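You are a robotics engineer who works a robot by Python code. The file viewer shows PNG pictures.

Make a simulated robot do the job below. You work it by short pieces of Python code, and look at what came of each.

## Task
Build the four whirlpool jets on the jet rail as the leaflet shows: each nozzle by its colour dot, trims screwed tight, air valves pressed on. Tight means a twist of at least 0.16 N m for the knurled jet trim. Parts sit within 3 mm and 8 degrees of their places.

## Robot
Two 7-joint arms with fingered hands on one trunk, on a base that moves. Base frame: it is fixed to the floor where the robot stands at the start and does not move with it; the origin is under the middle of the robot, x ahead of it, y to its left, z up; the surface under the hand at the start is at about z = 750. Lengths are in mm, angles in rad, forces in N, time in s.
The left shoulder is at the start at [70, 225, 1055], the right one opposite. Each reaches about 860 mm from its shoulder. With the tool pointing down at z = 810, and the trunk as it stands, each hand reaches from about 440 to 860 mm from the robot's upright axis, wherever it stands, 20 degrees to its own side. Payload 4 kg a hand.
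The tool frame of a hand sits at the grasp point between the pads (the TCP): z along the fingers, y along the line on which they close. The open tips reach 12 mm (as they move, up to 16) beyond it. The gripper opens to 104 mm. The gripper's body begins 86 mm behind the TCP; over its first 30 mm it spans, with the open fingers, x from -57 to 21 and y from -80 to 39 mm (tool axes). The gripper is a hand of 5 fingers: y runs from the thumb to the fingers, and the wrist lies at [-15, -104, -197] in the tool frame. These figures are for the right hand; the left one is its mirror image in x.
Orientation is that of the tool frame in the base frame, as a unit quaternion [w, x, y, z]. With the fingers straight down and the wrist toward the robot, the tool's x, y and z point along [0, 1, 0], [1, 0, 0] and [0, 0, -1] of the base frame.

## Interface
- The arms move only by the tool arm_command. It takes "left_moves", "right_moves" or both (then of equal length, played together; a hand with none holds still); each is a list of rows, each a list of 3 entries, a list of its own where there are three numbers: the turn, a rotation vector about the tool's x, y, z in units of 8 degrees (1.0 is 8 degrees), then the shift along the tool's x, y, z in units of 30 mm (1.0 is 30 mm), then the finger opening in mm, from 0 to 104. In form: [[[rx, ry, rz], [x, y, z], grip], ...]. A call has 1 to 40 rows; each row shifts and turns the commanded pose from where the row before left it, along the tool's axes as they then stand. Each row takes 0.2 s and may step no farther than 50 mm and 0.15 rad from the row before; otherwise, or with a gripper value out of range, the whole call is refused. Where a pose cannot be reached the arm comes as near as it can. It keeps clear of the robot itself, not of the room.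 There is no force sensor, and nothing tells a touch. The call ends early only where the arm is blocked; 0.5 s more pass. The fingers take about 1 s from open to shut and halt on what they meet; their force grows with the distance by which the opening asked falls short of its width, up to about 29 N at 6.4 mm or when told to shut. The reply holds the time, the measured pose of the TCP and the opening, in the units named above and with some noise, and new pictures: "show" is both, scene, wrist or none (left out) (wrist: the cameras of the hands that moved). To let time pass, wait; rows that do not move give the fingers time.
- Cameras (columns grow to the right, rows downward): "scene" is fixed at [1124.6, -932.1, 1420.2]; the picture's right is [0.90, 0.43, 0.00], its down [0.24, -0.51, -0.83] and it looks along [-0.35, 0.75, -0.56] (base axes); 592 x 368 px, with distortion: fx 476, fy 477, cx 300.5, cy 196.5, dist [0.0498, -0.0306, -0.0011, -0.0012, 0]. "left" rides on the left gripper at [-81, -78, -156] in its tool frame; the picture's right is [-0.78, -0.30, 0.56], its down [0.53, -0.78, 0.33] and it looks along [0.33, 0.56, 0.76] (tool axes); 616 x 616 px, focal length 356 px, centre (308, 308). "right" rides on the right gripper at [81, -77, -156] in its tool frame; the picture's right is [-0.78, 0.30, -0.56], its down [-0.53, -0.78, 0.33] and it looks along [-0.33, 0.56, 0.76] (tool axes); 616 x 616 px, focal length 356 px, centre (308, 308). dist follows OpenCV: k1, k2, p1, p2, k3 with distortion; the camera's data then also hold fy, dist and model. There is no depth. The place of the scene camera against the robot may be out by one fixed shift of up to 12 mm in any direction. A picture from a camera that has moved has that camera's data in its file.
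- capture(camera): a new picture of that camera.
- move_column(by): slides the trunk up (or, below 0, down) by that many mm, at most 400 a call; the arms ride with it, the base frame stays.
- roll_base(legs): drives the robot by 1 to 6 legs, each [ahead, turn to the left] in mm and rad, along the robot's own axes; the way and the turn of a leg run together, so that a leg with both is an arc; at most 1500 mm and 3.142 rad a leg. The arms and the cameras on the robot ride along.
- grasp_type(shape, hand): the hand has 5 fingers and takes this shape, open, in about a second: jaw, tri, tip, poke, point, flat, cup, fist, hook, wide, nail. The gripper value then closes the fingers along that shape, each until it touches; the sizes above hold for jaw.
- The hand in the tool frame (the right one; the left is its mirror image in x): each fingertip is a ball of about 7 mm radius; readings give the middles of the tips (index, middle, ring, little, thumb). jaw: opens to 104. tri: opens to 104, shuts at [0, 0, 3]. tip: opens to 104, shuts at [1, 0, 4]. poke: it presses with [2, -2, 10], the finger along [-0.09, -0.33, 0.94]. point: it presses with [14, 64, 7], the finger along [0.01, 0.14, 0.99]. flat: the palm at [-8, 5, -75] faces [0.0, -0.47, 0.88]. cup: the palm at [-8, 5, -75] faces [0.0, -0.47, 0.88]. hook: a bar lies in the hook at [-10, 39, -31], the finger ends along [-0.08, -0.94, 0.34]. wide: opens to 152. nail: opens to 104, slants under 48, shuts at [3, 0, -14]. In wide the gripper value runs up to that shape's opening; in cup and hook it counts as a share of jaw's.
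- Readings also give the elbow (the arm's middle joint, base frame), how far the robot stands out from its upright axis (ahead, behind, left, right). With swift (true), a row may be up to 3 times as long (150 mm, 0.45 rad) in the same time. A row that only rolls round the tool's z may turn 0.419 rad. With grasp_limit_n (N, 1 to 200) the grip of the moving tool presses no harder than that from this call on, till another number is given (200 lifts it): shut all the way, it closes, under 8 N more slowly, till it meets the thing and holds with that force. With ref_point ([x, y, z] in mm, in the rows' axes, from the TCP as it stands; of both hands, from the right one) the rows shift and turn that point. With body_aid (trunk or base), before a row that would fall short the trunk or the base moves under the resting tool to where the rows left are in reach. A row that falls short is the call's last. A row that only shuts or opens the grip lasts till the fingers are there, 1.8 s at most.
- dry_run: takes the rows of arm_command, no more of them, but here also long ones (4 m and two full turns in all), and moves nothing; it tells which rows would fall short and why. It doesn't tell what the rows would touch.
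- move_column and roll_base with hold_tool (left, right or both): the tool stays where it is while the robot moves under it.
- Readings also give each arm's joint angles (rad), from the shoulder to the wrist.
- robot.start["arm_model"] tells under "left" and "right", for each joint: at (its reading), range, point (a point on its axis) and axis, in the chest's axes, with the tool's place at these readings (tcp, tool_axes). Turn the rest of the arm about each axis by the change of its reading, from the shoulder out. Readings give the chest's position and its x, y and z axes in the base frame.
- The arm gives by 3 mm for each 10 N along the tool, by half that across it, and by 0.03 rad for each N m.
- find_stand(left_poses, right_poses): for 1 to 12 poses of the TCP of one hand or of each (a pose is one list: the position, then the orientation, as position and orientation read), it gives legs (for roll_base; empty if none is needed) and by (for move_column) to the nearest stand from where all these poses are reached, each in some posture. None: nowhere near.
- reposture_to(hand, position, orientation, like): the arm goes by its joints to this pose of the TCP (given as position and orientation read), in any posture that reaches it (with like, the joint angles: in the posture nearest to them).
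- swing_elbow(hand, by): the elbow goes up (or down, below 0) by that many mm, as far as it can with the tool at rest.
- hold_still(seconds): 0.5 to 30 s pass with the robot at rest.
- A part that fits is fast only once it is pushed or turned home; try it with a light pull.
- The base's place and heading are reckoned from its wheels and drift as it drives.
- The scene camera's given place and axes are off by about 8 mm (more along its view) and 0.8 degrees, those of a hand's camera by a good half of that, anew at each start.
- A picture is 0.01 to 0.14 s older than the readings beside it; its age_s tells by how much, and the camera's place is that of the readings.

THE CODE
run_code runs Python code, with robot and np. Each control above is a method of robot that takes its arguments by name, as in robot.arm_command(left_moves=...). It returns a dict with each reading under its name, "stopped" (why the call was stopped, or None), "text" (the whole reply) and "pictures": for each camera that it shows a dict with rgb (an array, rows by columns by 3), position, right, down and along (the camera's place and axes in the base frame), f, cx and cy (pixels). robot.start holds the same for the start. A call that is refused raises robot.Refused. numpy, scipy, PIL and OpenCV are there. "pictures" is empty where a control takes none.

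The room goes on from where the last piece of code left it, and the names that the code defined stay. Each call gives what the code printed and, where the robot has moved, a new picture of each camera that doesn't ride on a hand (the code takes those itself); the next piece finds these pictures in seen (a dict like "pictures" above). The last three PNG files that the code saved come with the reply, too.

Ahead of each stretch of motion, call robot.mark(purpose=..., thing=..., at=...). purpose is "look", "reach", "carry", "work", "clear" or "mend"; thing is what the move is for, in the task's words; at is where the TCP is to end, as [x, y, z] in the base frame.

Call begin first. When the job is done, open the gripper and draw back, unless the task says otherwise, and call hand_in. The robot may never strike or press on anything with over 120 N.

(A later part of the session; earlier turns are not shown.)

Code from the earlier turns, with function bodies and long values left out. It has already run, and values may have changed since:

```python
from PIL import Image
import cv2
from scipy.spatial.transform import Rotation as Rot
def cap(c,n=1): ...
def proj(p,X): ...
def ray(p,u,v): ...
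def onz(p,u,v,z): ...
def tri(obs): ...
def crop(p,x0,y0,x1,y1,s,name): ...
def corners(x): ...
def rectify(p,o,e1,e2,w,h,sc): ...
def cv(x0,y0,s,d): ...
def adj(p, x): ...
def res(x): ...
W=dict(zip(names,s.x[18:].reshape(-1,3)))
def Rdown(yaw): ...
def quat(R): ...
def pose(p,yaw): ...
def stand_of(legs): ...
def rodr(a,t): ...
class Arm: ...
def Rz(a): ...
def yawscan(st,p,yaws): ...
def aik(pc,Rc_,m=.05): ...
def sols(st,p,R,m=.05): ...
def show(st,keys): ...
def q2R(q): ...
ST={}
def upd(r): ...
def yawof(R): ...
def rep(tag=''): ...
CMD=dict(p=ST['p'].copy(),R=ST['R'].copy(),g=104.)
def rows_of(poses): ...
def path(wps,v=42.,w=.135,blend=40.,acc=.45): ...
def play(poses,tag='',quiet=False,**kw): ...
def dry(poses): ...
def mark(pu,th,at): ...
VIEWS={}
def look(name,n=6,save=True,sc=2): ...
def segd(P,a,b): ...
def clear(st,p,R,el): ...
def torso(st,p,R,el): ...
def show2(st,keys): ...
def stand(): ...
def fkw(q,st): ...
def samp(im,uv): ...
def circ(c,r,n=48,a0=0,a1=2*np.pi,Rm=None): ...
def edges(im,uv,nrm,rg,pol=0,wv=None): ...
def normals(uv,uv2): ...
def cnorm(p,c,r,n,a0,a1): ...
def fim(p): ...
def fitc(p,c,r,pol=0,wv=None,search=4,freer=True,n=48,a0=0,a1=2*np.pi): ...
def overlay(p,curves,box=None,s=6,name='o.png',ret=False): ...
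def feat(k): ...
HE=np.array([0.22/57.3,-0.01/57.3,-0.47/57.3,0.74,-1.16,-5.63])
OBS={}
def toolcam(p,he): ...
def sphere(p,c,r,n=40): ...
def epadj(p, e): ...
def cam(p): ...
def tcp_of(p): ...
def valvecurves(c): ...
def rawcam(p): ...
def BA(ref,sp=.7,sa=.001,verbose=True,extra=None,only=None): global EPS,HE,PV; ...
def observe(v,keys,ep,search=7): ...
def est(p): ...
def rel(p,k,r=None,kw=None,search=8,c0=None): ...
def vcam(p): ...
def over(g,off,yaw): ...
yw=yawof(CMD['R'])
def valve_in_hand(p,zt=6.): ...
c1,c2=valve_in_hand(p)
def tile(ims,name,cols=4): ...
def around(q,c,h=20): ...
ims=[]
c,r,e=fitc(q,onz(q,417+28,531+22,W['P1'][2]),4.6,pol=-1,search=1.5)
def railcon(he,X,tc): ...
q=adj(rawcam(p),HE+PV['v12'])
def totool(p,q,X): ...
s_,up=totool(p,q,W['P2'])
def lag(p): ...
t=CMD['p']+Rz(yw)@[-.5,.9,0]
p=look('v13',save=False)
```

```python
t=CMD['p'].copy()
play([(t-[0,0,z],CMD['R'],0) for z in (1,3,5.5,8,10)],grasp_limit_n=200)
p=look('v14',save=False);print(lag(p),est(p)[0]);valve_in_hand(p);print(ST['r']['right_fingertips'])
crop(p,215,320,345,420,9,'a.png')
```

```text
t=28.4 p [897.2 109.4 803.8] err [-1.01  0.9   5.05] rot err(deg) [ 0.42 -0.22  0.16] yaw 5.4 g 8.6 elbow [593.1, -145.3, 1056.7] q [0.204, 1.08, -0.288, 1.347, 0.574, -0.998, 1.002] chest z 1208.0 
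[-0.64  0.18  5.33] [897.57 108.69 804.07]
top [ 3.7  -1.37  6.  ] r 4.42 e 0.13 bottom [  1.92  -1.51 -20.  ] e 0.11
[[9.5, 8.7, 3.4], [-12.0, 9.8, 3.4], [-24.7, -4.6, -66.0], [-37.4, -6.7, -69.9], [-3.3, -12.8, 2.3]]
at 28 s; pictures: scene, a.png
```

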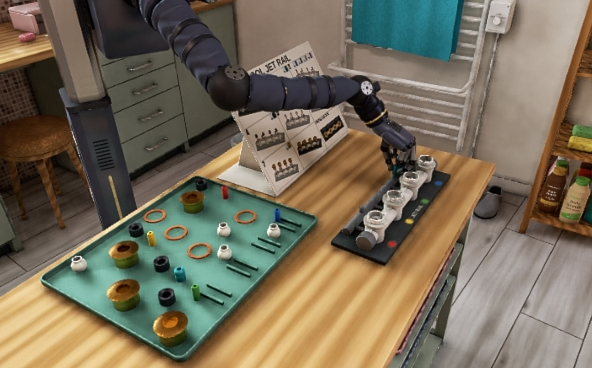

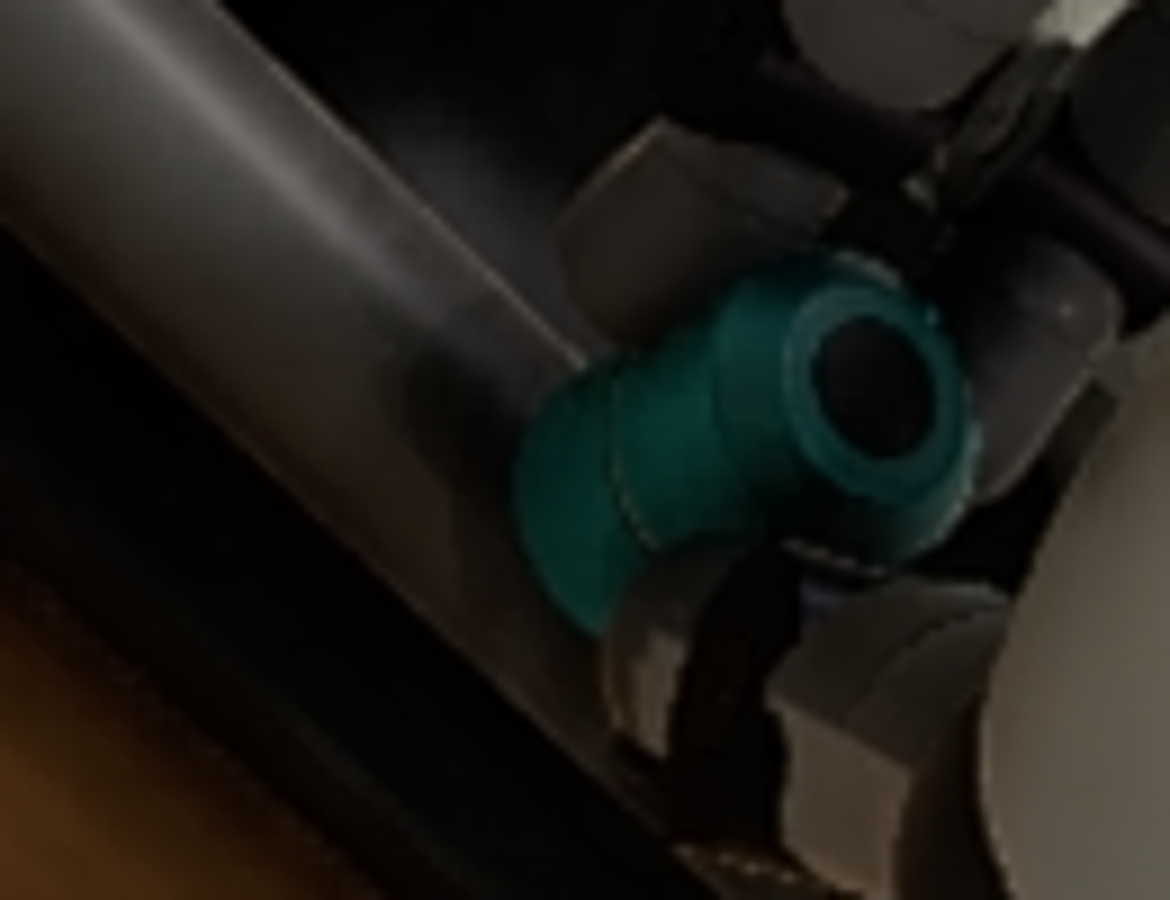

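```python
def on_axis(q,uv,xy):
    d=ray(q,*uv);o=q['position'];t=(np.array(xy[:2])-o[:2])@d[:2]/(d[:2]@d[:2]);X=o+t*d;return X[2],X[:2]-xy[:2]
def anchored(p,keys):
    """camera shifted so that the given rail features fall on their known places"""
    q=cam(p);d=np.mean([W[k]-fitc(q,W[k],feat(k)[0]+.3,search=6,**feat(k)[1])[0] for k in keys],0);q['position']=q['position']+d;return q,d
for v in ['v13','v14']:
    p=VIEWS[v];q,d=anchored(p,['J4']);c1,c2=valve_in_hand(p);qv=vcam(p)
    print(v,d,on_axis(q,proj(qv,c1)[0],W['P2']),on_axis(q,proj(qv,c2)[0],W['P2']))
Image.fromarray(np.clip(p['rgb']*1.6,0,255).astype(np.uint8)).resize((1232,1232),Image.BICUBIC).save('w.png')
S1=cap('scene',8);crop(S1,370,140,450,210,14,'b.png')
```

```text
top [2.33 0.71 6.  ] r 4.39 e 0.11 bottom [  0.78   0.61 -20.  ] e 0.15
v13 [-0.44  0.19  0.  ] (np.float64(819.0175133162918), array([0.6 , 0.76])) (np.float64(791.6234142485538), array([-0.05, -0.06]))
top [ 3.7  -1.37  6.  ] r 4.42 e 0.13 bottom [  1.92  -1.51 -20.  ] e 0.11
v14 [-0.25 -0.13  0.  ] (np.float64(812.726143740234), array([0.93, 1.2 ])) (np.float64(785.2570177268789), array([0.26, 0.32]))
at 28 s; pictures: w.png, b.png
```

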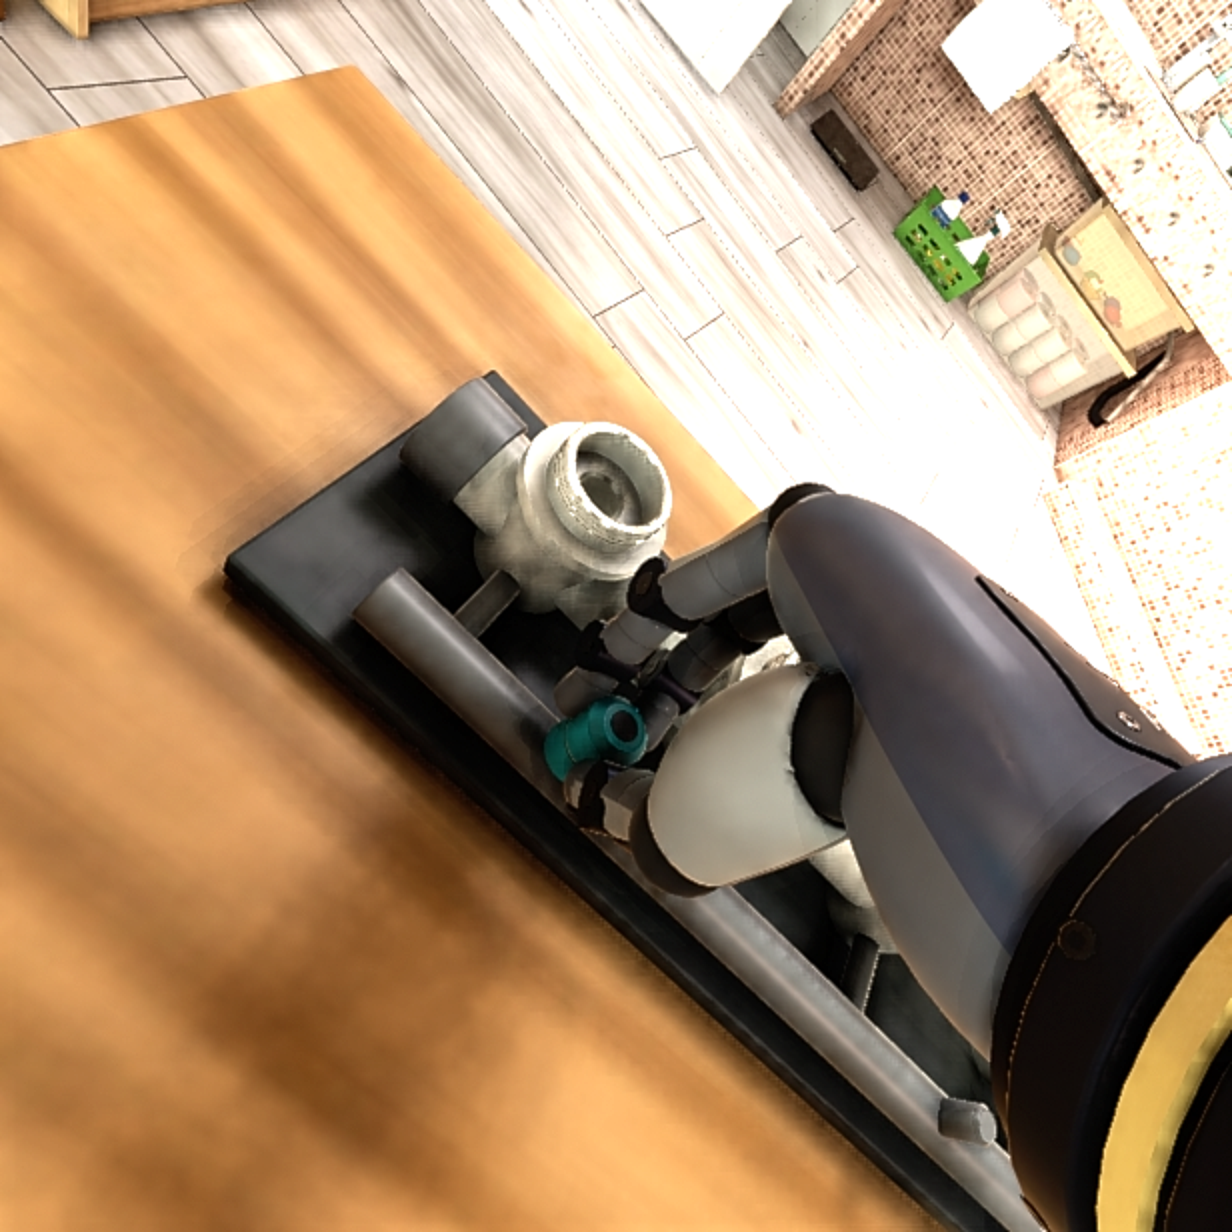

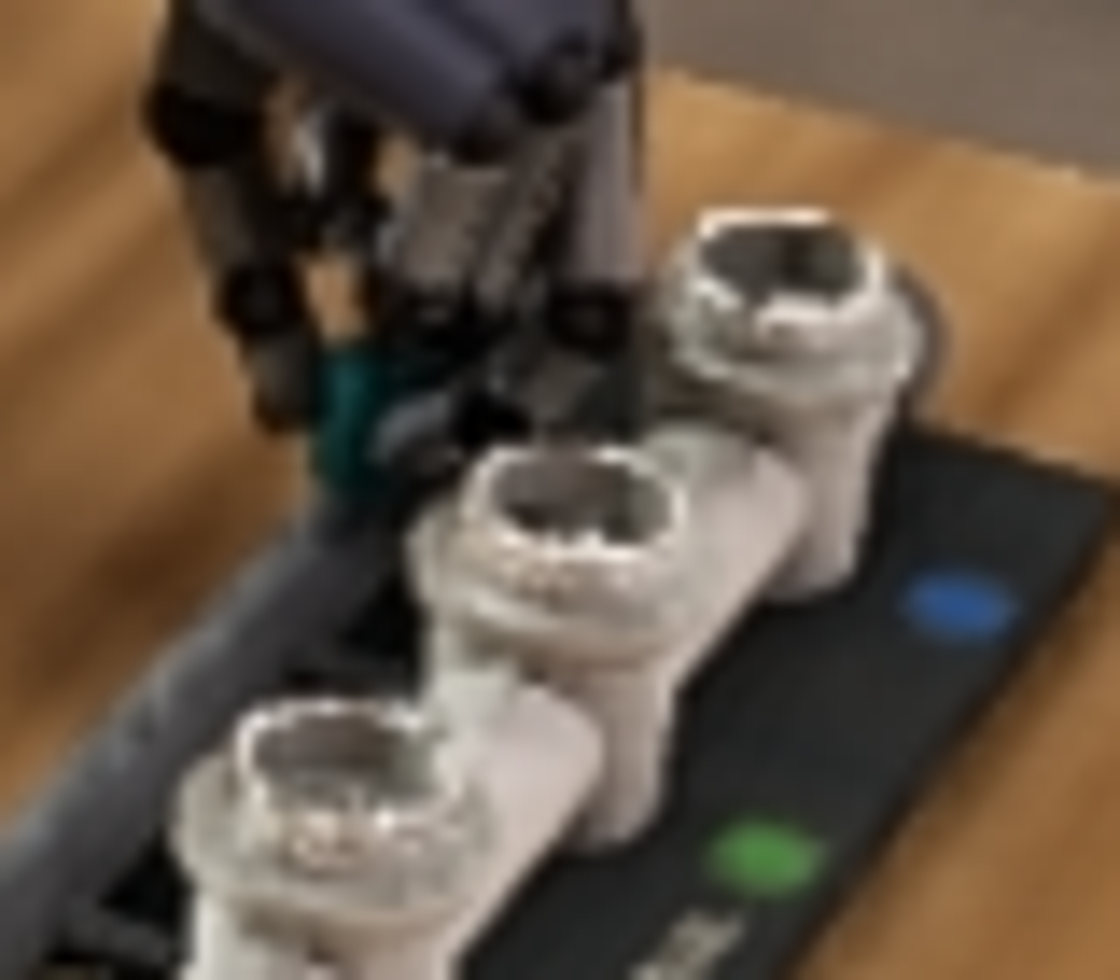

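```python
def valve_depth(name,k,anch):
    p=look(name,save=False);q,d=anchored(p,anch);c1,c2=valve_in_hand(p);qv=vcam(p)
    print(name,'lag',lag(p),'anchor',d,'top',on_axis(q,proj(qv,c1)[0],W[k]),'bottom',on_axis(q,proj(qv,c2)[0],W[k]));return p
t=CMD['p'].copy()
play([(t-[0,0,z],CMD['R'],0) for z in (2,4,5)])
p=valve_depth('v15','P2',['J4']);print(ST['r']['right_fingertips'])
crop(p,215,320,345,420,9,'a.png')
```

```text
t=29.5 p [898.9 103.4 802.8] err [ 0.69 -5.1   9.05] rot err(deg) [ 0.03 -0.65 -0.08] yaw 5.2 g 9.6 elbow [590.3, -144.3, 1054.7] q [0.204, 1.077, -0.29, 1.337, 0.565, -0.997, 0.998] chest z 1209.4 
top [1.94 3.08 6.  ] r 4.43 e 0.09 bottom [  1.11   4.15 -20.  ] e 0.15
v15 lag [ 0.93 -5.52  8.63] anchor [-0.07 -0.2   0.  ] top (np.float64(811.8239140172285), array([0.03, 0.04])) bottom (np.float64(784.6529118968299), array([0.26, 0.34]))
[[4.8, 12.6, 4.4], [-8.3, 5.5, 2.0], [-24.7, -4.6, -66.0], [-37.4, -6.7, -69.9], [7.4, -13.4, 2.4]]
at 29 s; pictures: scene, a.png
```

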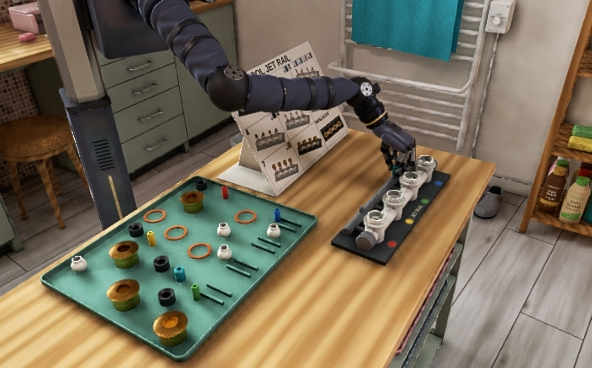

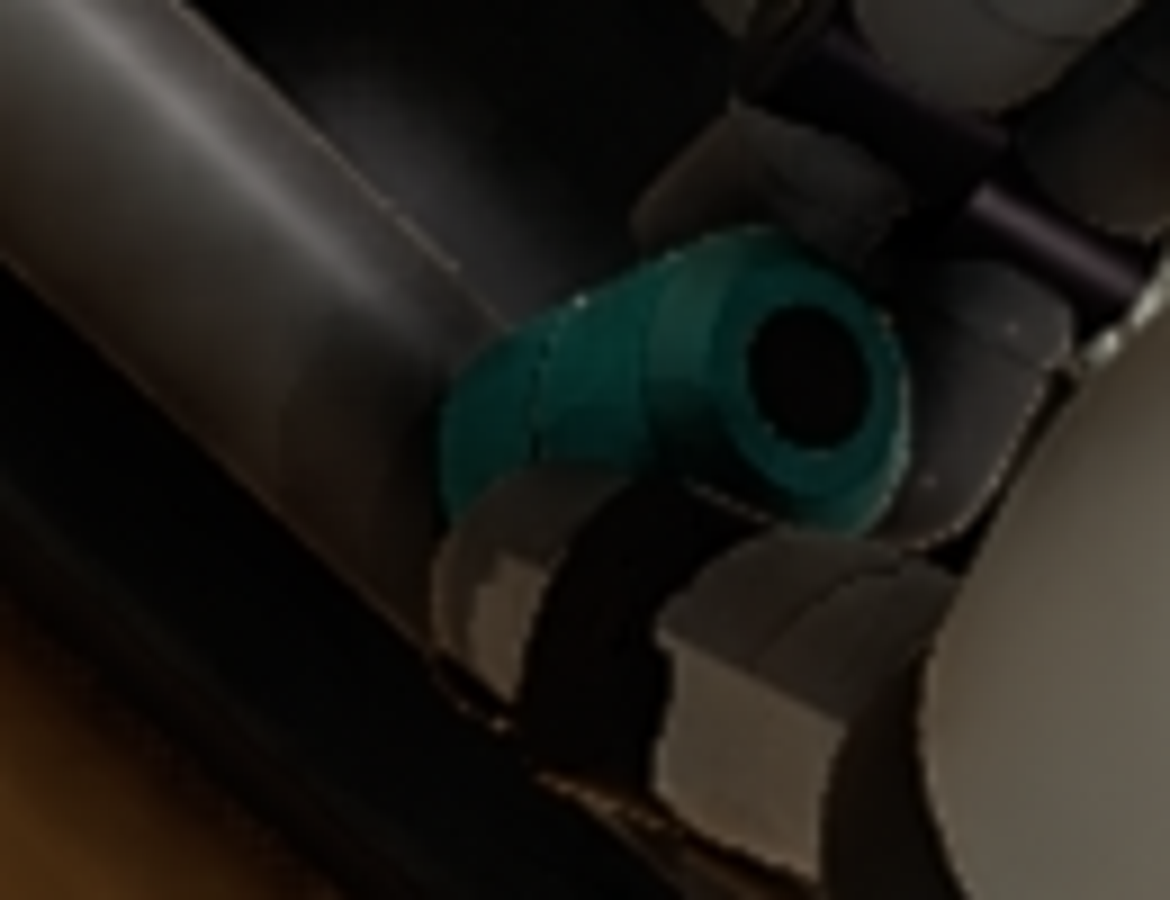

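```python
t=CMD['p'].copy()
play([(t+[0,0,z],CMD['R'],0) for z in (3,6,8.5,10,11,11.5)],grasp_limit_n=10)
p=valve_depth('v16','P2',['J4']);print(ST['r']['right_fingertips'])
crop(p,215,320,345,420,9,'a.png')
```

```text
t=31.2 p [898.6 104.7 803.7] err [ 0.39 -3.8  -1.55] rot err(deg) [-0.17  0.15 -0.16] yaw 5.1 g 10.3 elbow [590.1, -148.0, 1058.0] q [0.201, 1.086, -0.286, 1.349, 0.579, -1.012, 0.997] chest z 1209.9 
top [1.7  3.03 6.  ] r 4.44 e 0.08 bottom [  1.23   3.75 -20.  ] e 0.13
v16 lag [ 0.41 -4.04 -1.18] anchor [-0.57 -0.95  0.  ] top (np.float64(811.7315440370991), array([-0.06, -0.08])) bottom (np.float64(784.6783853350726), array([-0.01, -0.02]))
[[9.5, 12.8, 5.0], [-8.7, 6.5, 2.3], [-24.7, -4.6, -66.0], [-37.4, -6.7, -69.9], [7.3, -14.1, 2.9]]
at 31 s; pictures: scene, a.png
```

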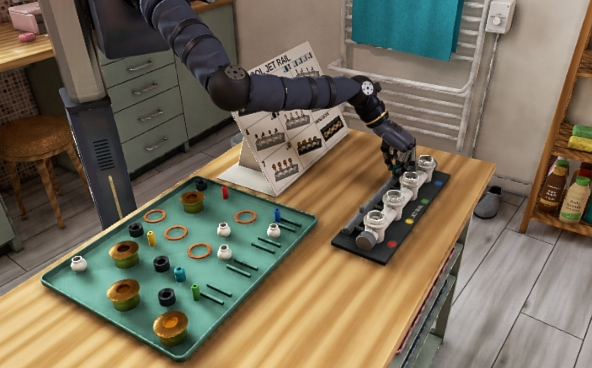

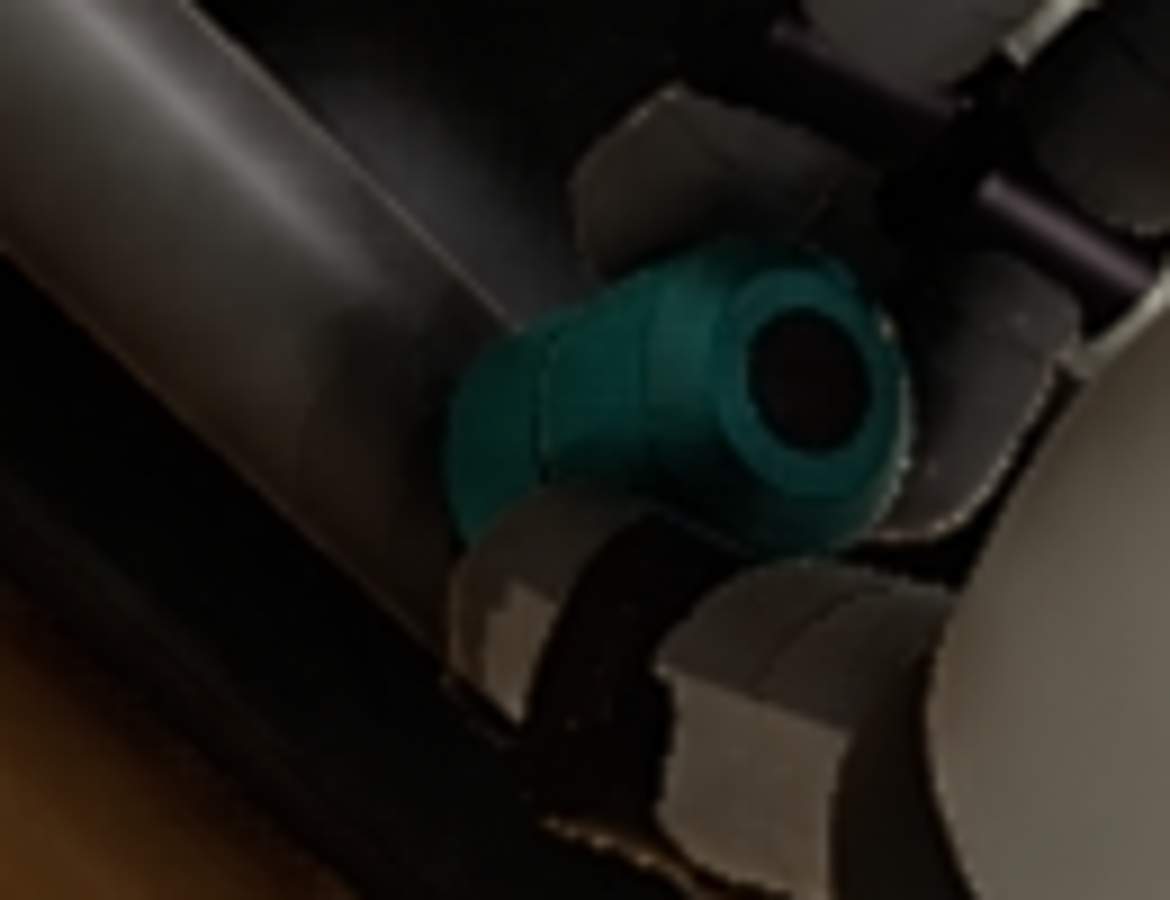

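```python
def rep(tag=''):
    r=ST['r'];e=Rot.from_matrix(ST['R']@CMD['R'].T).as_rotvec();el=np.array(r['right_elbow'])
    print(tag,'t=%.1f'%r['time'],'p',ST['p'],'err',(ST['p']-CMD['p']).round(1),np.degrees(e).round(1),'yaw %.0f'%np.degrees(yawof(ST['R'])),'g',ST['g'],'elbow',el.round(),'q',np.round(r['right_joint angles'],2),'clr %.0f'%clear(stand(),ST['p'],ST['R'],el),'cz %.0f'%r['chest position'][2],'STOP:'+str(r['stopped']) if r['stopped'] else '')
def hold(g,n=1): return [(CMD['p'].copy(),CMD['R'],g)]*n
def safe_play(ps,**kw):
    for_dry=dry(ps)
    if not for_dry.startswith('every row'): print(for_dry);raise RuntimeError('not in reach')
    return play(ps,**kw)
mark('clear','air valve',CMD['p']+[0,0,60])
play(hold(30),quiet=True)
t=CMD['p'].copy();mark('reach','air valve',W['vB']+[0,0,-7])
ps=path([(t+[0,0,70],yw,30),([800,-200,880],-.3,38),(W['vB']+[0,0,75],-.75,38),(W['vB']+[0,0,20],-.75,38)],blend=45)
print(len(ps));safe_play(ps)
p=look('v17');print(lag(p),rel(p,'vB'))
```

```text
19
 t=37.1 p [ 606.8 -408.3  797.8] err [ 2.1  0.7 -2.5] [ 0.6 -0.1  0. ] yaw -43 g 37.9 elbow [ 410. -329. 1288.] q [ 1.13  2.32 -2.48  1.76 -0.03 -0.44  2.62] clr 206 cz 1210 
[ 1.94  0.66 -1.91] (array([ 604.14, -409.7 ,  780.28]), array([ 602.2 , -410.35,  782.19]), np.float64(4.3272415607167245), np.float64(0.07863163512716687))
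at 37 s; pictures: scene, w.png
```

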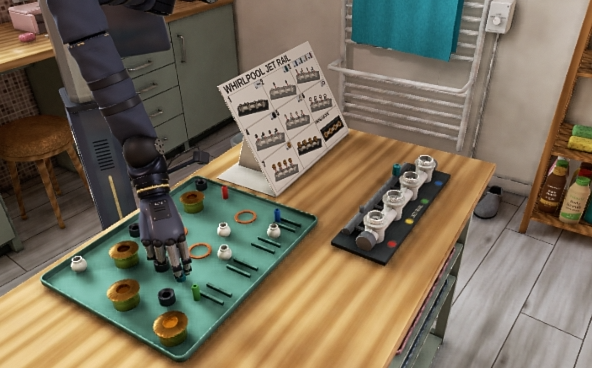

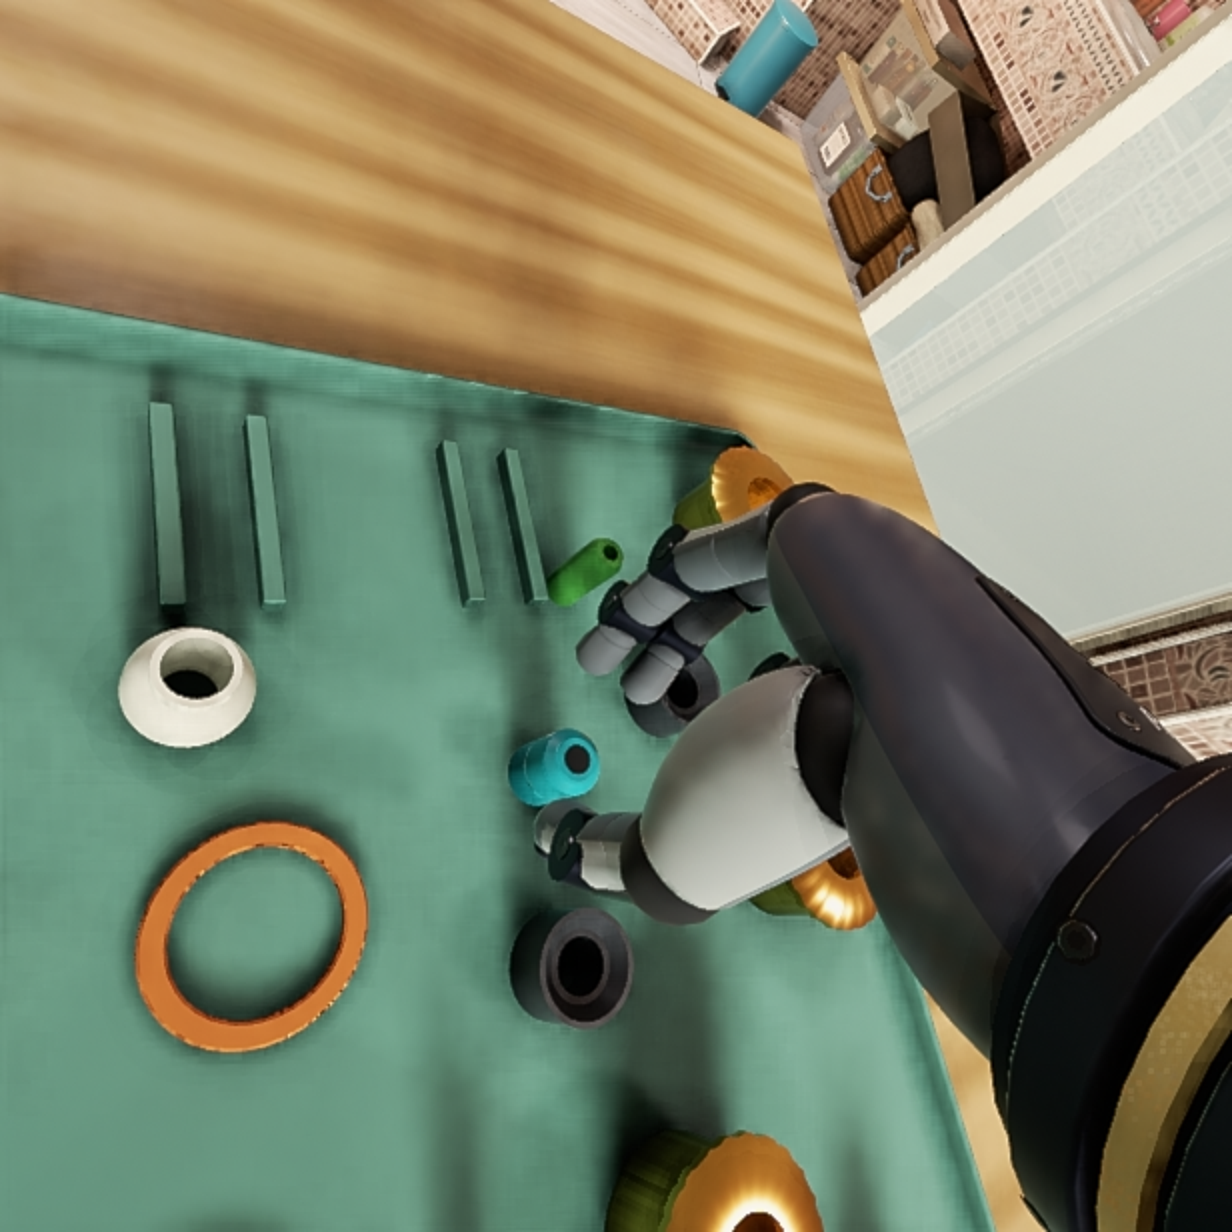

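```python
observe('v17','b3 r2 vB green',3)
def descend_grip(k,dz,limit,name,off=(0,0),tol=2.0,v=22,**kw):
    """from the hover view just taken: go down so that the TCP is dz over the feature, look, shut"""
    p=VIEWS[list(VIEWS)[-1]];c,g,r,e=rel(p,k,**kw);yw=yawof(CMD['R']);o=Rz(yw)@[off[0],off[1],0]
    t=g+[0,0,dz]-o;mid=np.r_[t[:2],.5*(t[2]+CMD['p'][2])+3]
    play(path([(mid,yw,CMD['g']),(t,yw,CMD['g'])],v=v,blend=8),quiet=True)
    p=look(name+'a',save=False);c,g2,r,e=rel(p,k,**kw);d=Rz(-yw)@(g2-CMD['p']);print('part in tool frame',d,'r %.2f e %.2f'%(r,e),'lag',lag(p))
    if np.linalg.norm(d[:2]-off)>tol or e>.3: crop(p,220,280,400,470,6,'a.png');raise RuntimeError('off')
    play(hold(0),grasp_limit_n=limit);print(ST['r']['right_fingertips'])
    p2=look(name+'b',save=False)
    tile([cv2.resize(x['rgb'][290:460,230:390],None,fx=5,fy=5,interpolation=cv2.INTER_CUBIC) for x in(p,p2)],'a.png')
    return d
dV=descend_grip('vB',-6.5,20,'v18',off=(1,.7));valve_in_hand(VIEWS['v18b'],dV[2])
```

```text
v17  b3(-0.7,-1.1 r7.24 e0.08) r2(-0.5,-1.0 r25.34 e0.07) vB(-0.6,-0.7 r4.33 e0.08) green(-0.8,-0.7 r2.77 e0.08)
part in tool frame [2.06 0.47 7.06] r 4.36 e 0.09 lag [ 1.59  0.96 -2.47]
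 t=39.7 p [ 602.3 -409.3  773.6] err [ 1.3  0.9 -2.1] [ 0.4 -0.1  0.1] yaw -43 g 11.0 elbow [ 402. -338. 1259.] q [ 1.26  2.34 -2.56  1.71 -0.03 -0.46  2.55] clr 202 cz 1208 
[[9.0, 14.7, 3.8], [-9.0, 13.4, 3.9], [-25.5, -6.6, -57.1], [-35.8, -7.7, -63.3], [-0.1, -14.5, 2.8]]
top [2.08 1.12 7.06] r 4.36 e 0.12 bottom [  2.94   0.07 -18.94] e 0.21
at 40 s; pictures: scene, a.png
```

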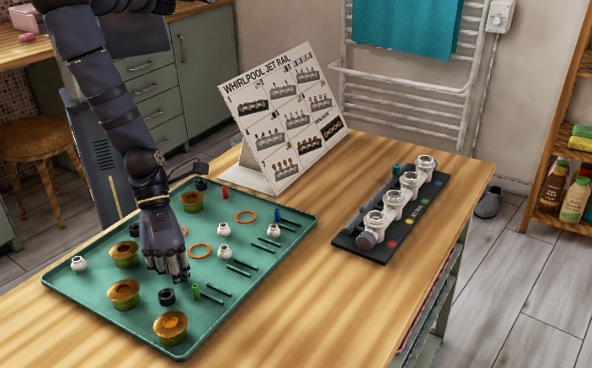

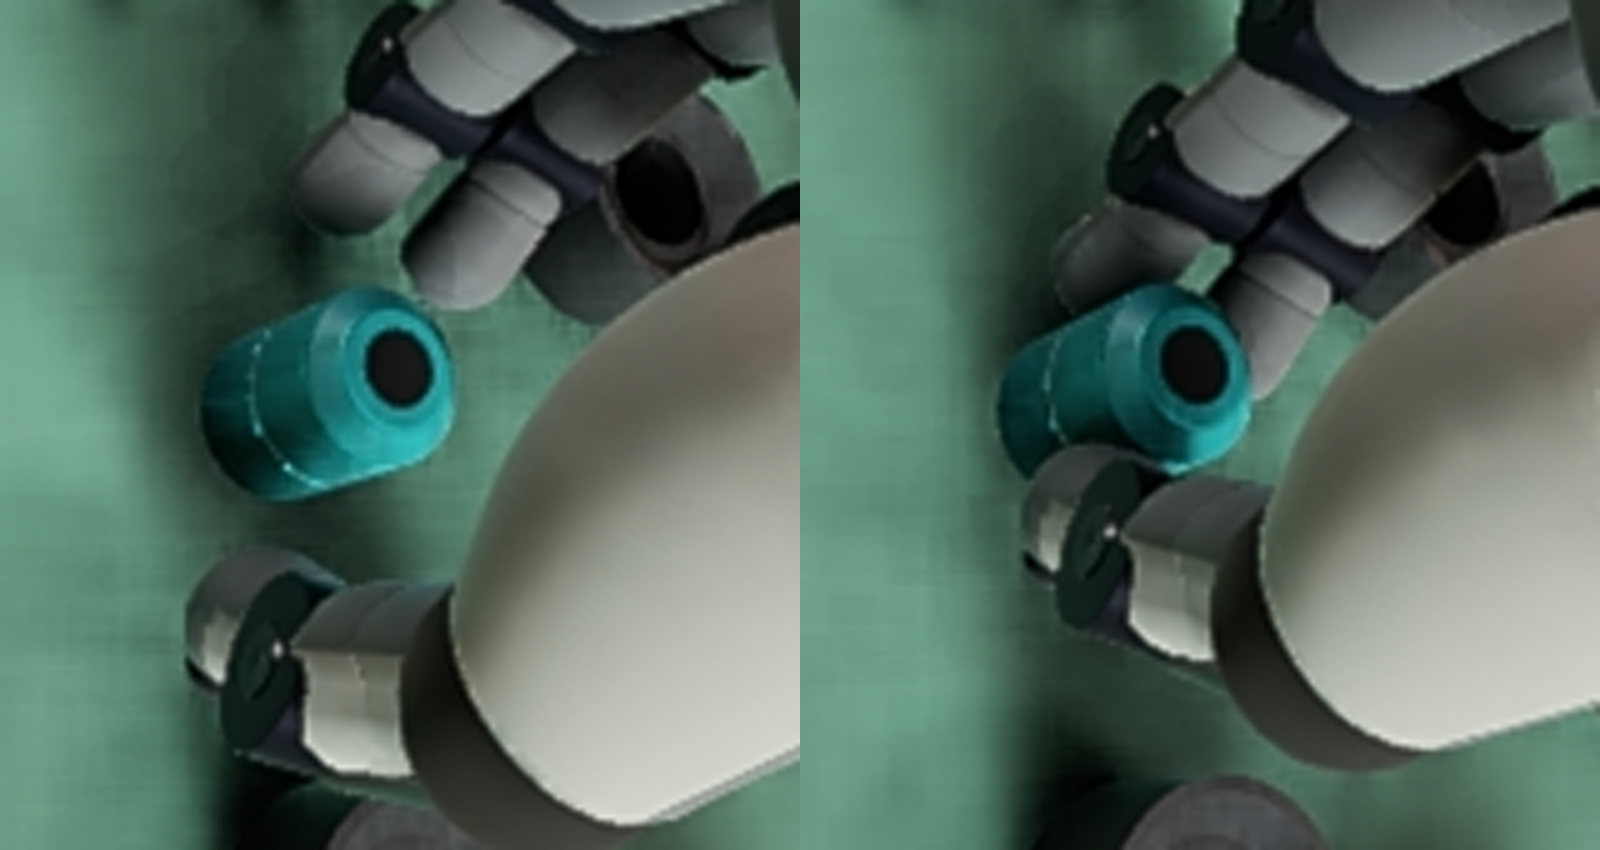

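```python
t=CMD['p'].copy();yw=.05;tg=over(W['P1'],[1.5,.8,-19],yw);mark('carry','air valve',tg-[0,0,11])
ps=path([(t+[0,0,75],-.75,0),(tg+[-10,-15,60],yw,0),(tg+[0,0,27],yw,0)],blend=40)
print(len(ps));safe_play(ps)
p=look('v19');print(lag(p));c1,c2=valve_in_hand(p,7.)
observe('v19','J1 J2',3)
q=cam(p);c=W['P1'];b=around(q,c,35);print(b);q['rgb']=np.clip(q['rgb']*1.5,0,255).astype(np.uint8)
overlay(q,[circ(c,4.4,24),circ(c-[0,0,1.5],6,24),circ(c-[0,0,13],6,24)],box=b,s=12,name='a.png')
```

```text
14
 t=43.2 p [872.5 -84.1 843. ] err [ 2.8 -1.2  0.9] [-0.1  0.1  0.1] yaw 3 g 12.1 elbow [ 594. -197. 1281.] q [ 0.    1.84 -0.97  1.57  0.69 -0.32  1.76] clr 181 cz 1210 
[ 1.86 -1.56  1.69]
top [2.94 0.79 7.  ] r 4.46 e 0.11 bottom [  2.03   0.4  -19.  ] e 0.06
v19  J1(0.1,-0.7 r15.77 e0.25) J2(1.0,-0.5 r15.97 e0.24)
[np.int64(224), np.int64(348), np.int64(294), np.int64(418)]
at 43 s; pictures: scene, w.png, a.png
```

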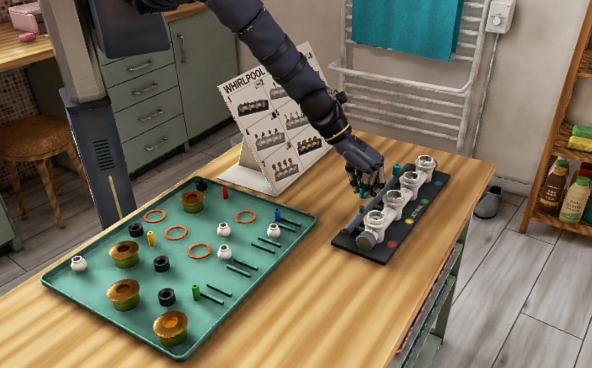

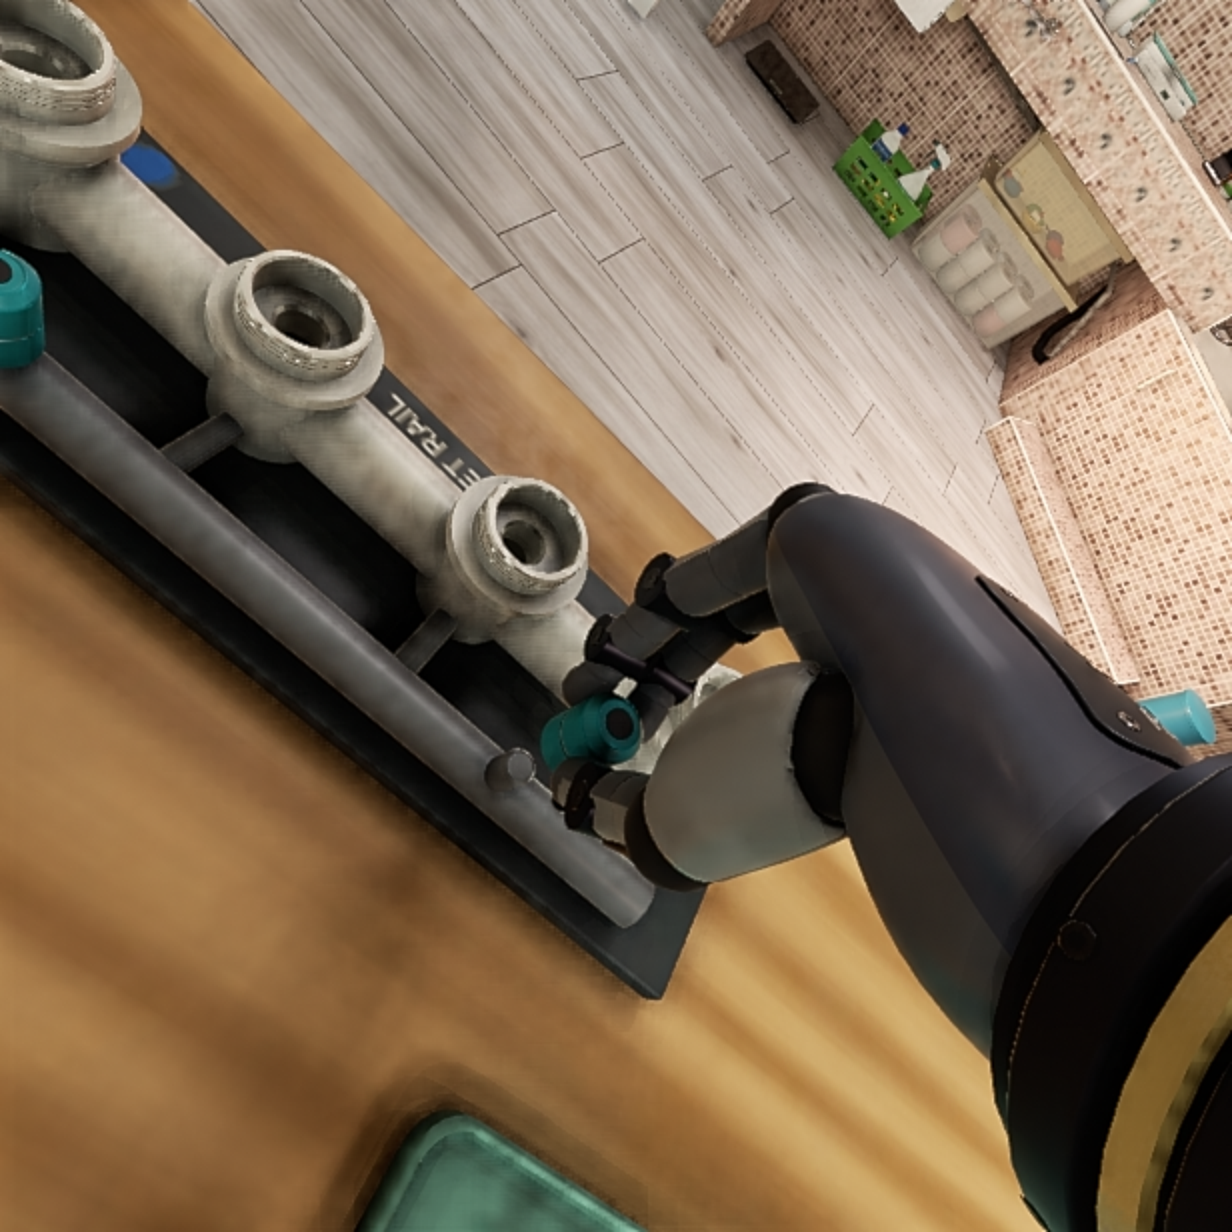

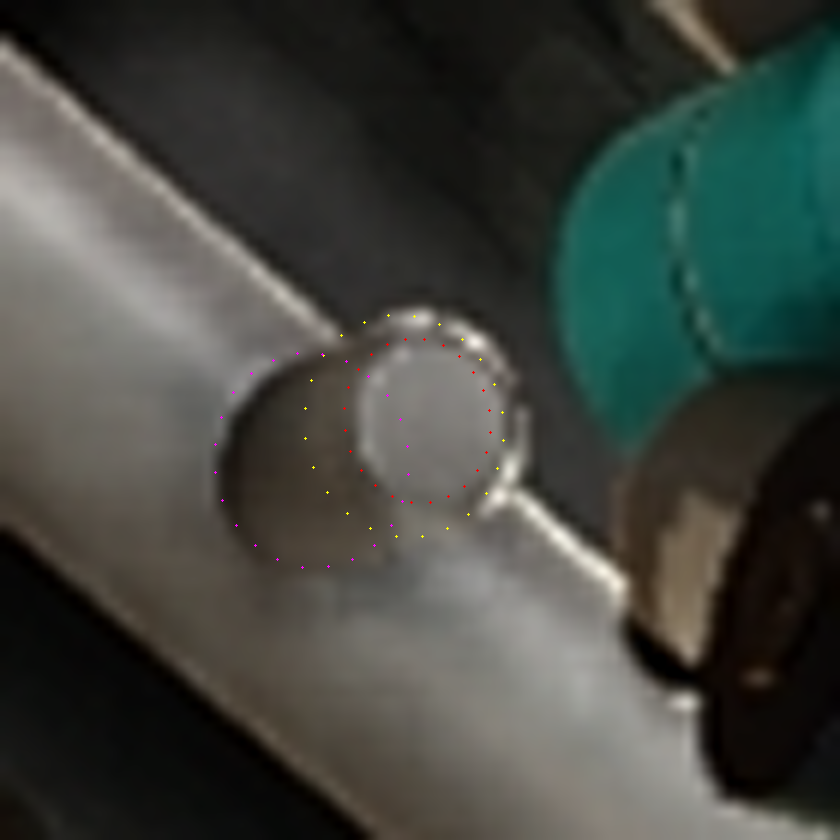

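```python
del OBS['v19']['J1'];OBS['v19']['P1']=np.array([224+432/12,348+422/12]);W['J3']=W['J1']+2*(W['J4']-W['J1'])/3
observe('v19','J3',3);observe('v14','J4',3);observe('v16','J4',3);observe('v18a','vB b3 r2',3)
BA(3,extra=railcon,verbose=False);print({k:W[k].round(1) for k in 'J1 J2 J3 J4 P1 P2 red blue green yellow'.split()},PV['v19'][3:])
p=VIEWS['v19'];q=adj(rawcam(p),HE+PV['v19']);s_,up=totool(p,q,W['P1']);c1,c2=valve_in_hand(p,7.);print(s_,s_+up*(-19-s_[2])/up[2])
```

```text
v19  J3(0.6,-0.3 r15.76 e0.17)
v14  J4(0.2,0.1 r15.67 e0.22)
v16  J4(0.6,1.0 r15.63 e0.17)
v18a  vB(-0.3,-1.3 r4.36 e0.09) b3(-0.4,-1.3 r7.26 e0.06) r2(-0.3,-1.3 r25.39 e0.09)
cost 23.5 HE [ 0.19  0.09 -0.34  2.34  2.59 -9.26] sd [0.08 0.08 0.07 0.82 0.75 1.52] 
epochs [-1.12 -0.85 -0.03 -0.   -1.31 -0.08 -0.22 -1.11 -0.14] tip res [ 1.1 -0.   1.3  0.7  1.6  0.7  1.  -0.2  0.4  0.1  1.1  0.9  2.4  0.3]
{'J1': array([ 919.8, -137.8,  821.8]), 'J2': array([933.6, -42.8, 821.9]), 'J3': array([947.2,  52.1, 821.8]), 'J4': array([960.9, 147.1, 821.8]), 'P1': array([870.9, -82.1, 796.5]), 'P2': array([898.3, 107.9, 796.5]), 'red': array([ 532.5, -123.1,  788.4]), 'blue': array([ 693.7, -161.3,  787.1]), 'green': array([ 665.3, -441.5,  787.1]), 'yellow': array([ 482.9, -347. ,  787.1])} [-0.38  0.07  0.45]
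top [2.79 0.83 7.  ] r 4.48 e 0.11 bottom [  1.83   0.54 -19.  ] e 0.06
[ -0.46   2.32 -46.68] [ -0.51   2.27 -19.  ]
at 43 s; pictures: none, as the robot has not moved
```

```python
t=CMD['p']+Rz(yw)@[-2.6,1.8,0];mark('work','air valve',t-[0,0,39]);l0=lag(p)
play([(t-[0,0,z],CMD['R'],0) for z in (7,17,24,28,31,34)])
def valve_depth(name,k,anch,zt=7.):
    p=look(name,save=False);q,d=anchored(p,anch);c1,c2=valve_in_hand(p,zt);qv=vcam(p);a=on_axis(q,proj(qv,c1)[0],W[k]);b=on_axis(q,proj(qv,c2)[0],W[k])
    print(name,'lag',lag(p),'anchor',d,'top',a,'bottom',b);return p,b[0]-W[k][2]
p,dep=valve_depth('v20','P1',['J2','J3']);print(dep)
if dep<-2.5:
    play([(t-[0,0,z],CMD['R'],0) for z in (37,40,43,45,46)])
    p,dep=valve_depth('v21','P1',['J2','J3']);print(dep,ST['r']['right_fingertips'])
crop(p,215,320,345,420,9,'a.png')
```

```text
t=44.9 p [867.7 -83.5 809.8] err [ 0.7 -2.3  1.7] [ 0.2 -0.2  0.1] yaw 3 g 11.3 elbow [ 597. -201. 1252.] q [ 0.04  1.74 -1.01  1.52  0.58 -0.34  1.82] clr 171 cz 1210 
top [3.54 0.46 7.  ] r 4.43 e 0.07 bottom [  2.04   0.87 -19.  ] e 0.08
v20 lag [ 0.9  -2.24  1.9 ] anchor [ 1.56 -0.06  0.  ] top (np.float64(819.6948230083135), array([0.43, 0.52])) bottom (np.float64(792.0468549502887), array([0.03, 0.03]))
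-4.422909986528111
 t=46.2 p [869.9 -82.8 802.8] err [ 2.9 -1.6  6.7] [ 0.  -0.3 -0. ] yaw 3 g 11.0 elbow [ 600. -202. 1242.] q [ 0.05  1.72 -1.01  1.5   0.57 -0.35  1.81] clr 167 cz 1210 
top [3.41 0.08 7.  ] r 4.40 e 0.07 bottom [  2.08   0.6  -19.  ] e 0.13
v21 lag [ 2.9  -1.8   6.78] anchor [-0.57 -0.42  0.  ] top (np.float64(812.537326137447), array([0.19, 0.22])) bottom (np.float64(785.1433054637175), array([-0.08, -0.1 ]))
-11.326459473099248 [[7.5, 13.8, 4.4], [-8.9, 11.4, 2.9], [-24.9, -4.0, -65.1], [-37.0, -5.6, -69.9], [-0.2, -13.3, 3.2]]
at 46 s; pictures: scene, a.png
```

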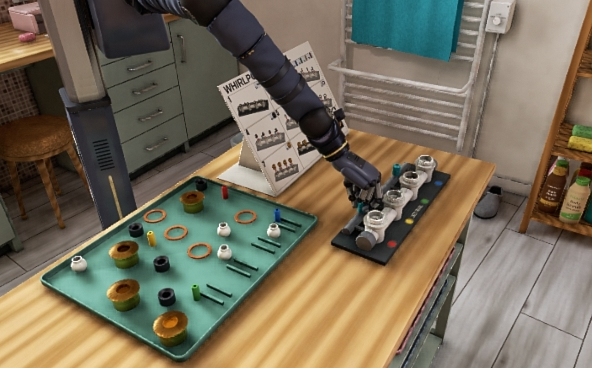

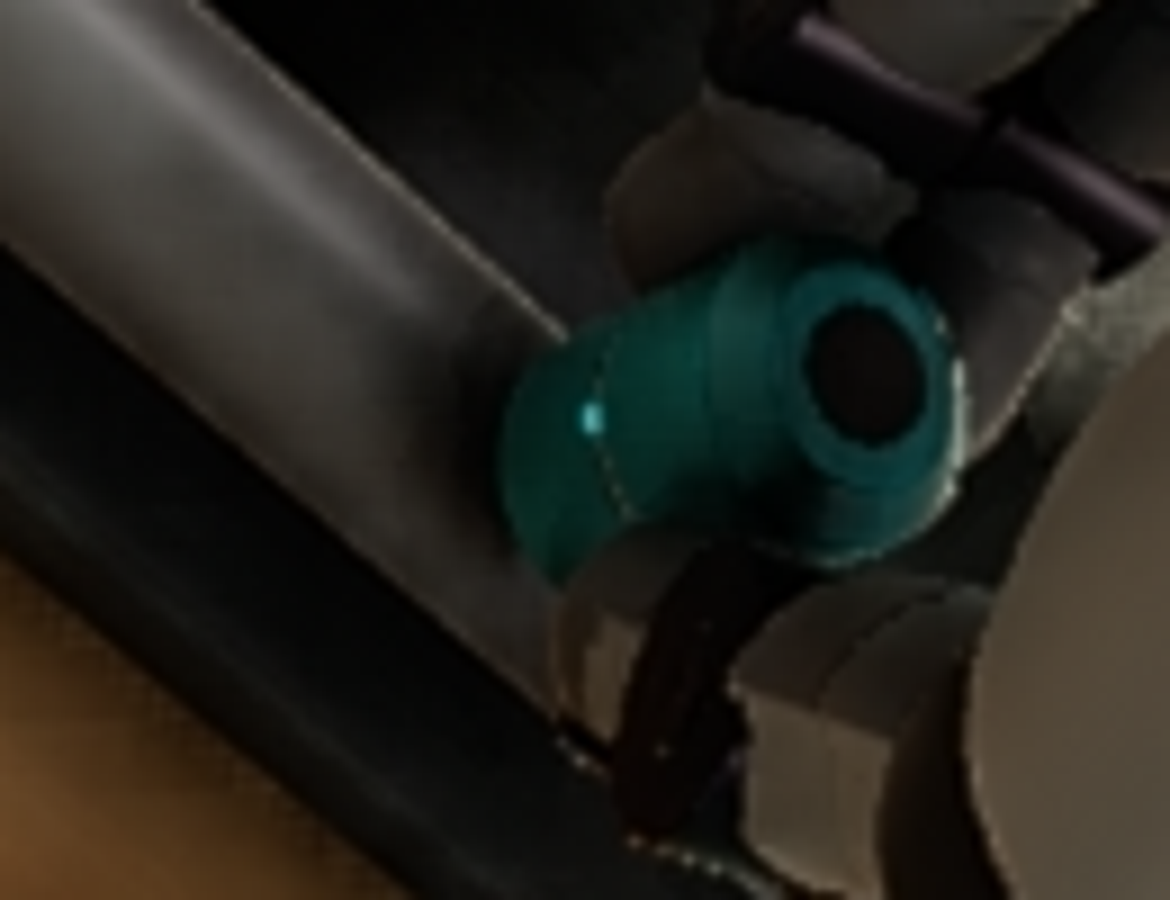

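```python
t=CMD['p'].copy()
play([(t-[0,0,z],CMD['R'],0) for z in (2,3.5)])
p,dep=valve_depth('v22','P1',['J2','J3']);print(dep)
play([(t+[0,0,z],CMD['R'],0) for z in (-1,3,6,7.5,8)],grasp_limit_n=12)
p,dep=valve_depth('v23','P1',['J2','J3']);print(dep)
```

```text
t=46.8 p [869.9 -82.8 802.3] err [ 2.9 -1.6  9.7] [ 0.  -0.6 -0. ] yaw 3 g 11.0 elbow [ 600. -202. 1242.] q [ 0.05  1.71 -1.01  1.5   0.56 -0.35  1.83] clr 167 cz 1210 
top [ 3.56 -0.13  7.  ] r 4.41 e 0.07 bottom [  2.2    0.58 -19.  ] e 0.18
v22 lag [ 2.32 -2.22 10.19] anchor [-0.38 -0.01  0.  ] top (np.float64(812.3401355477321), array([-0.03, -0.04])) bottom (np.float64(784.8453177786574), array([-0.19, -0.22]))
-11.624447158159342
 t=48.0 p [869.3 -83.2 803.9] err [ 2.3 -2.  -0.2] [ 0.1  0.1 -0. ] yaw 3 g 11.4 elbow [ 597. -201. 1246.] q [ 0.05  1.73 -1.01  1.51  0.58 -0.35  1.81] clr 169 cz 1210 
top [2.81 0.46 7.  ] r 4.40 e 0.08 bottom [  1.91   0.88 -19.  ] e 0.12
v23 lag [ 2.2  -2.44 -0.1 ] anchor [-0.63  0.2   0.  ] top (np.float64(812.0538885869045), array([-0.22, -0.25])) bottom (np.float64(784.7529294064053), array([-0.4 , -0.47]))
-11.716835530411458
at 48 s; pictures: scene
```

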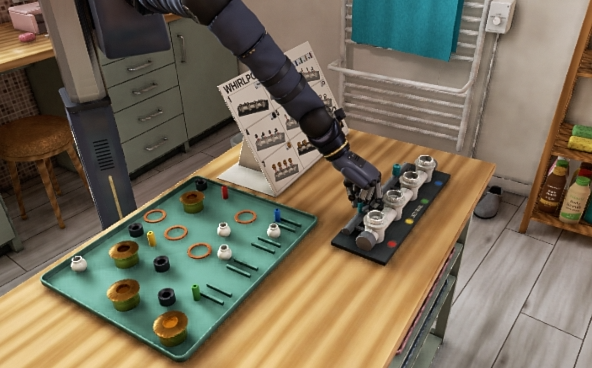

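```python
def plan_to(wps,**kw):
    ps=path(wps,**kw);txt=dry(ps)
    if not txt.startswith('every row'): print(txt);raise RuntimeError('not in reach')
    return ps
mark('clear','air valve',CMD['p']+[0,0,50])
play(hold(30),quiet=True)
t=CMD['p'].copy();mark('reach','blue nozzle',W['blue']+[0,0,-3])
play(plan_to([(t+[0,0,55],yw,30),(W['blue']+[0,0,60],-.25,30),(W['blue']+[0,0,22],-.25,30)],blend=35))
p=look('v24');print(lag(p),rel(p,'blue'))
observe('v24','blue b1 r1 b2',3)
ims=[]
for v in ['v6','v7','v24']:
    q=cam(VIEWS[v]);c=onz(q,*OBS[v]['blue'],W['blue'][2])
    ims.append(overlay(q,[circ(c,3,24),circ(c,5.5,24),circ(c-[0,0,3],7,24),circ(c-[0,0,33],7,24)],box=around(q,c-[0,0,15],36),s=8,ret=True))
tile(ims,'a.png')
```

```text
t=51.6 p [ 694.  -162.8  807.1] err [ 0.3 -1.5 -2. ] [0.4 0.3 0.3] yaw -14 g 28.4 elbow [ 551. -244. 1302.] q [ 0.5   1.95 -1.77  2.08  0.   -0.72  2.6 ] clr 66 cz 1210 
[ 0.03 -1.52 -1.77] (array([ 693.01, -162.45,  787.11]), array([ 692.98, -160.93,  788.88]), np.float64(2.826444883650546), np.float64(0.0950356718375219))
v24  blue(-0.7,-1.2 r2.83 e0.10) b1(-0.9,-1.0 r7.02 e0.39) r1(-0.8,-1.3 r25.45 e0.06) b2(-0.5,-1.1 r7.15 e0.06)
at 52 s; pictures: scene, w.png, a.png
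```

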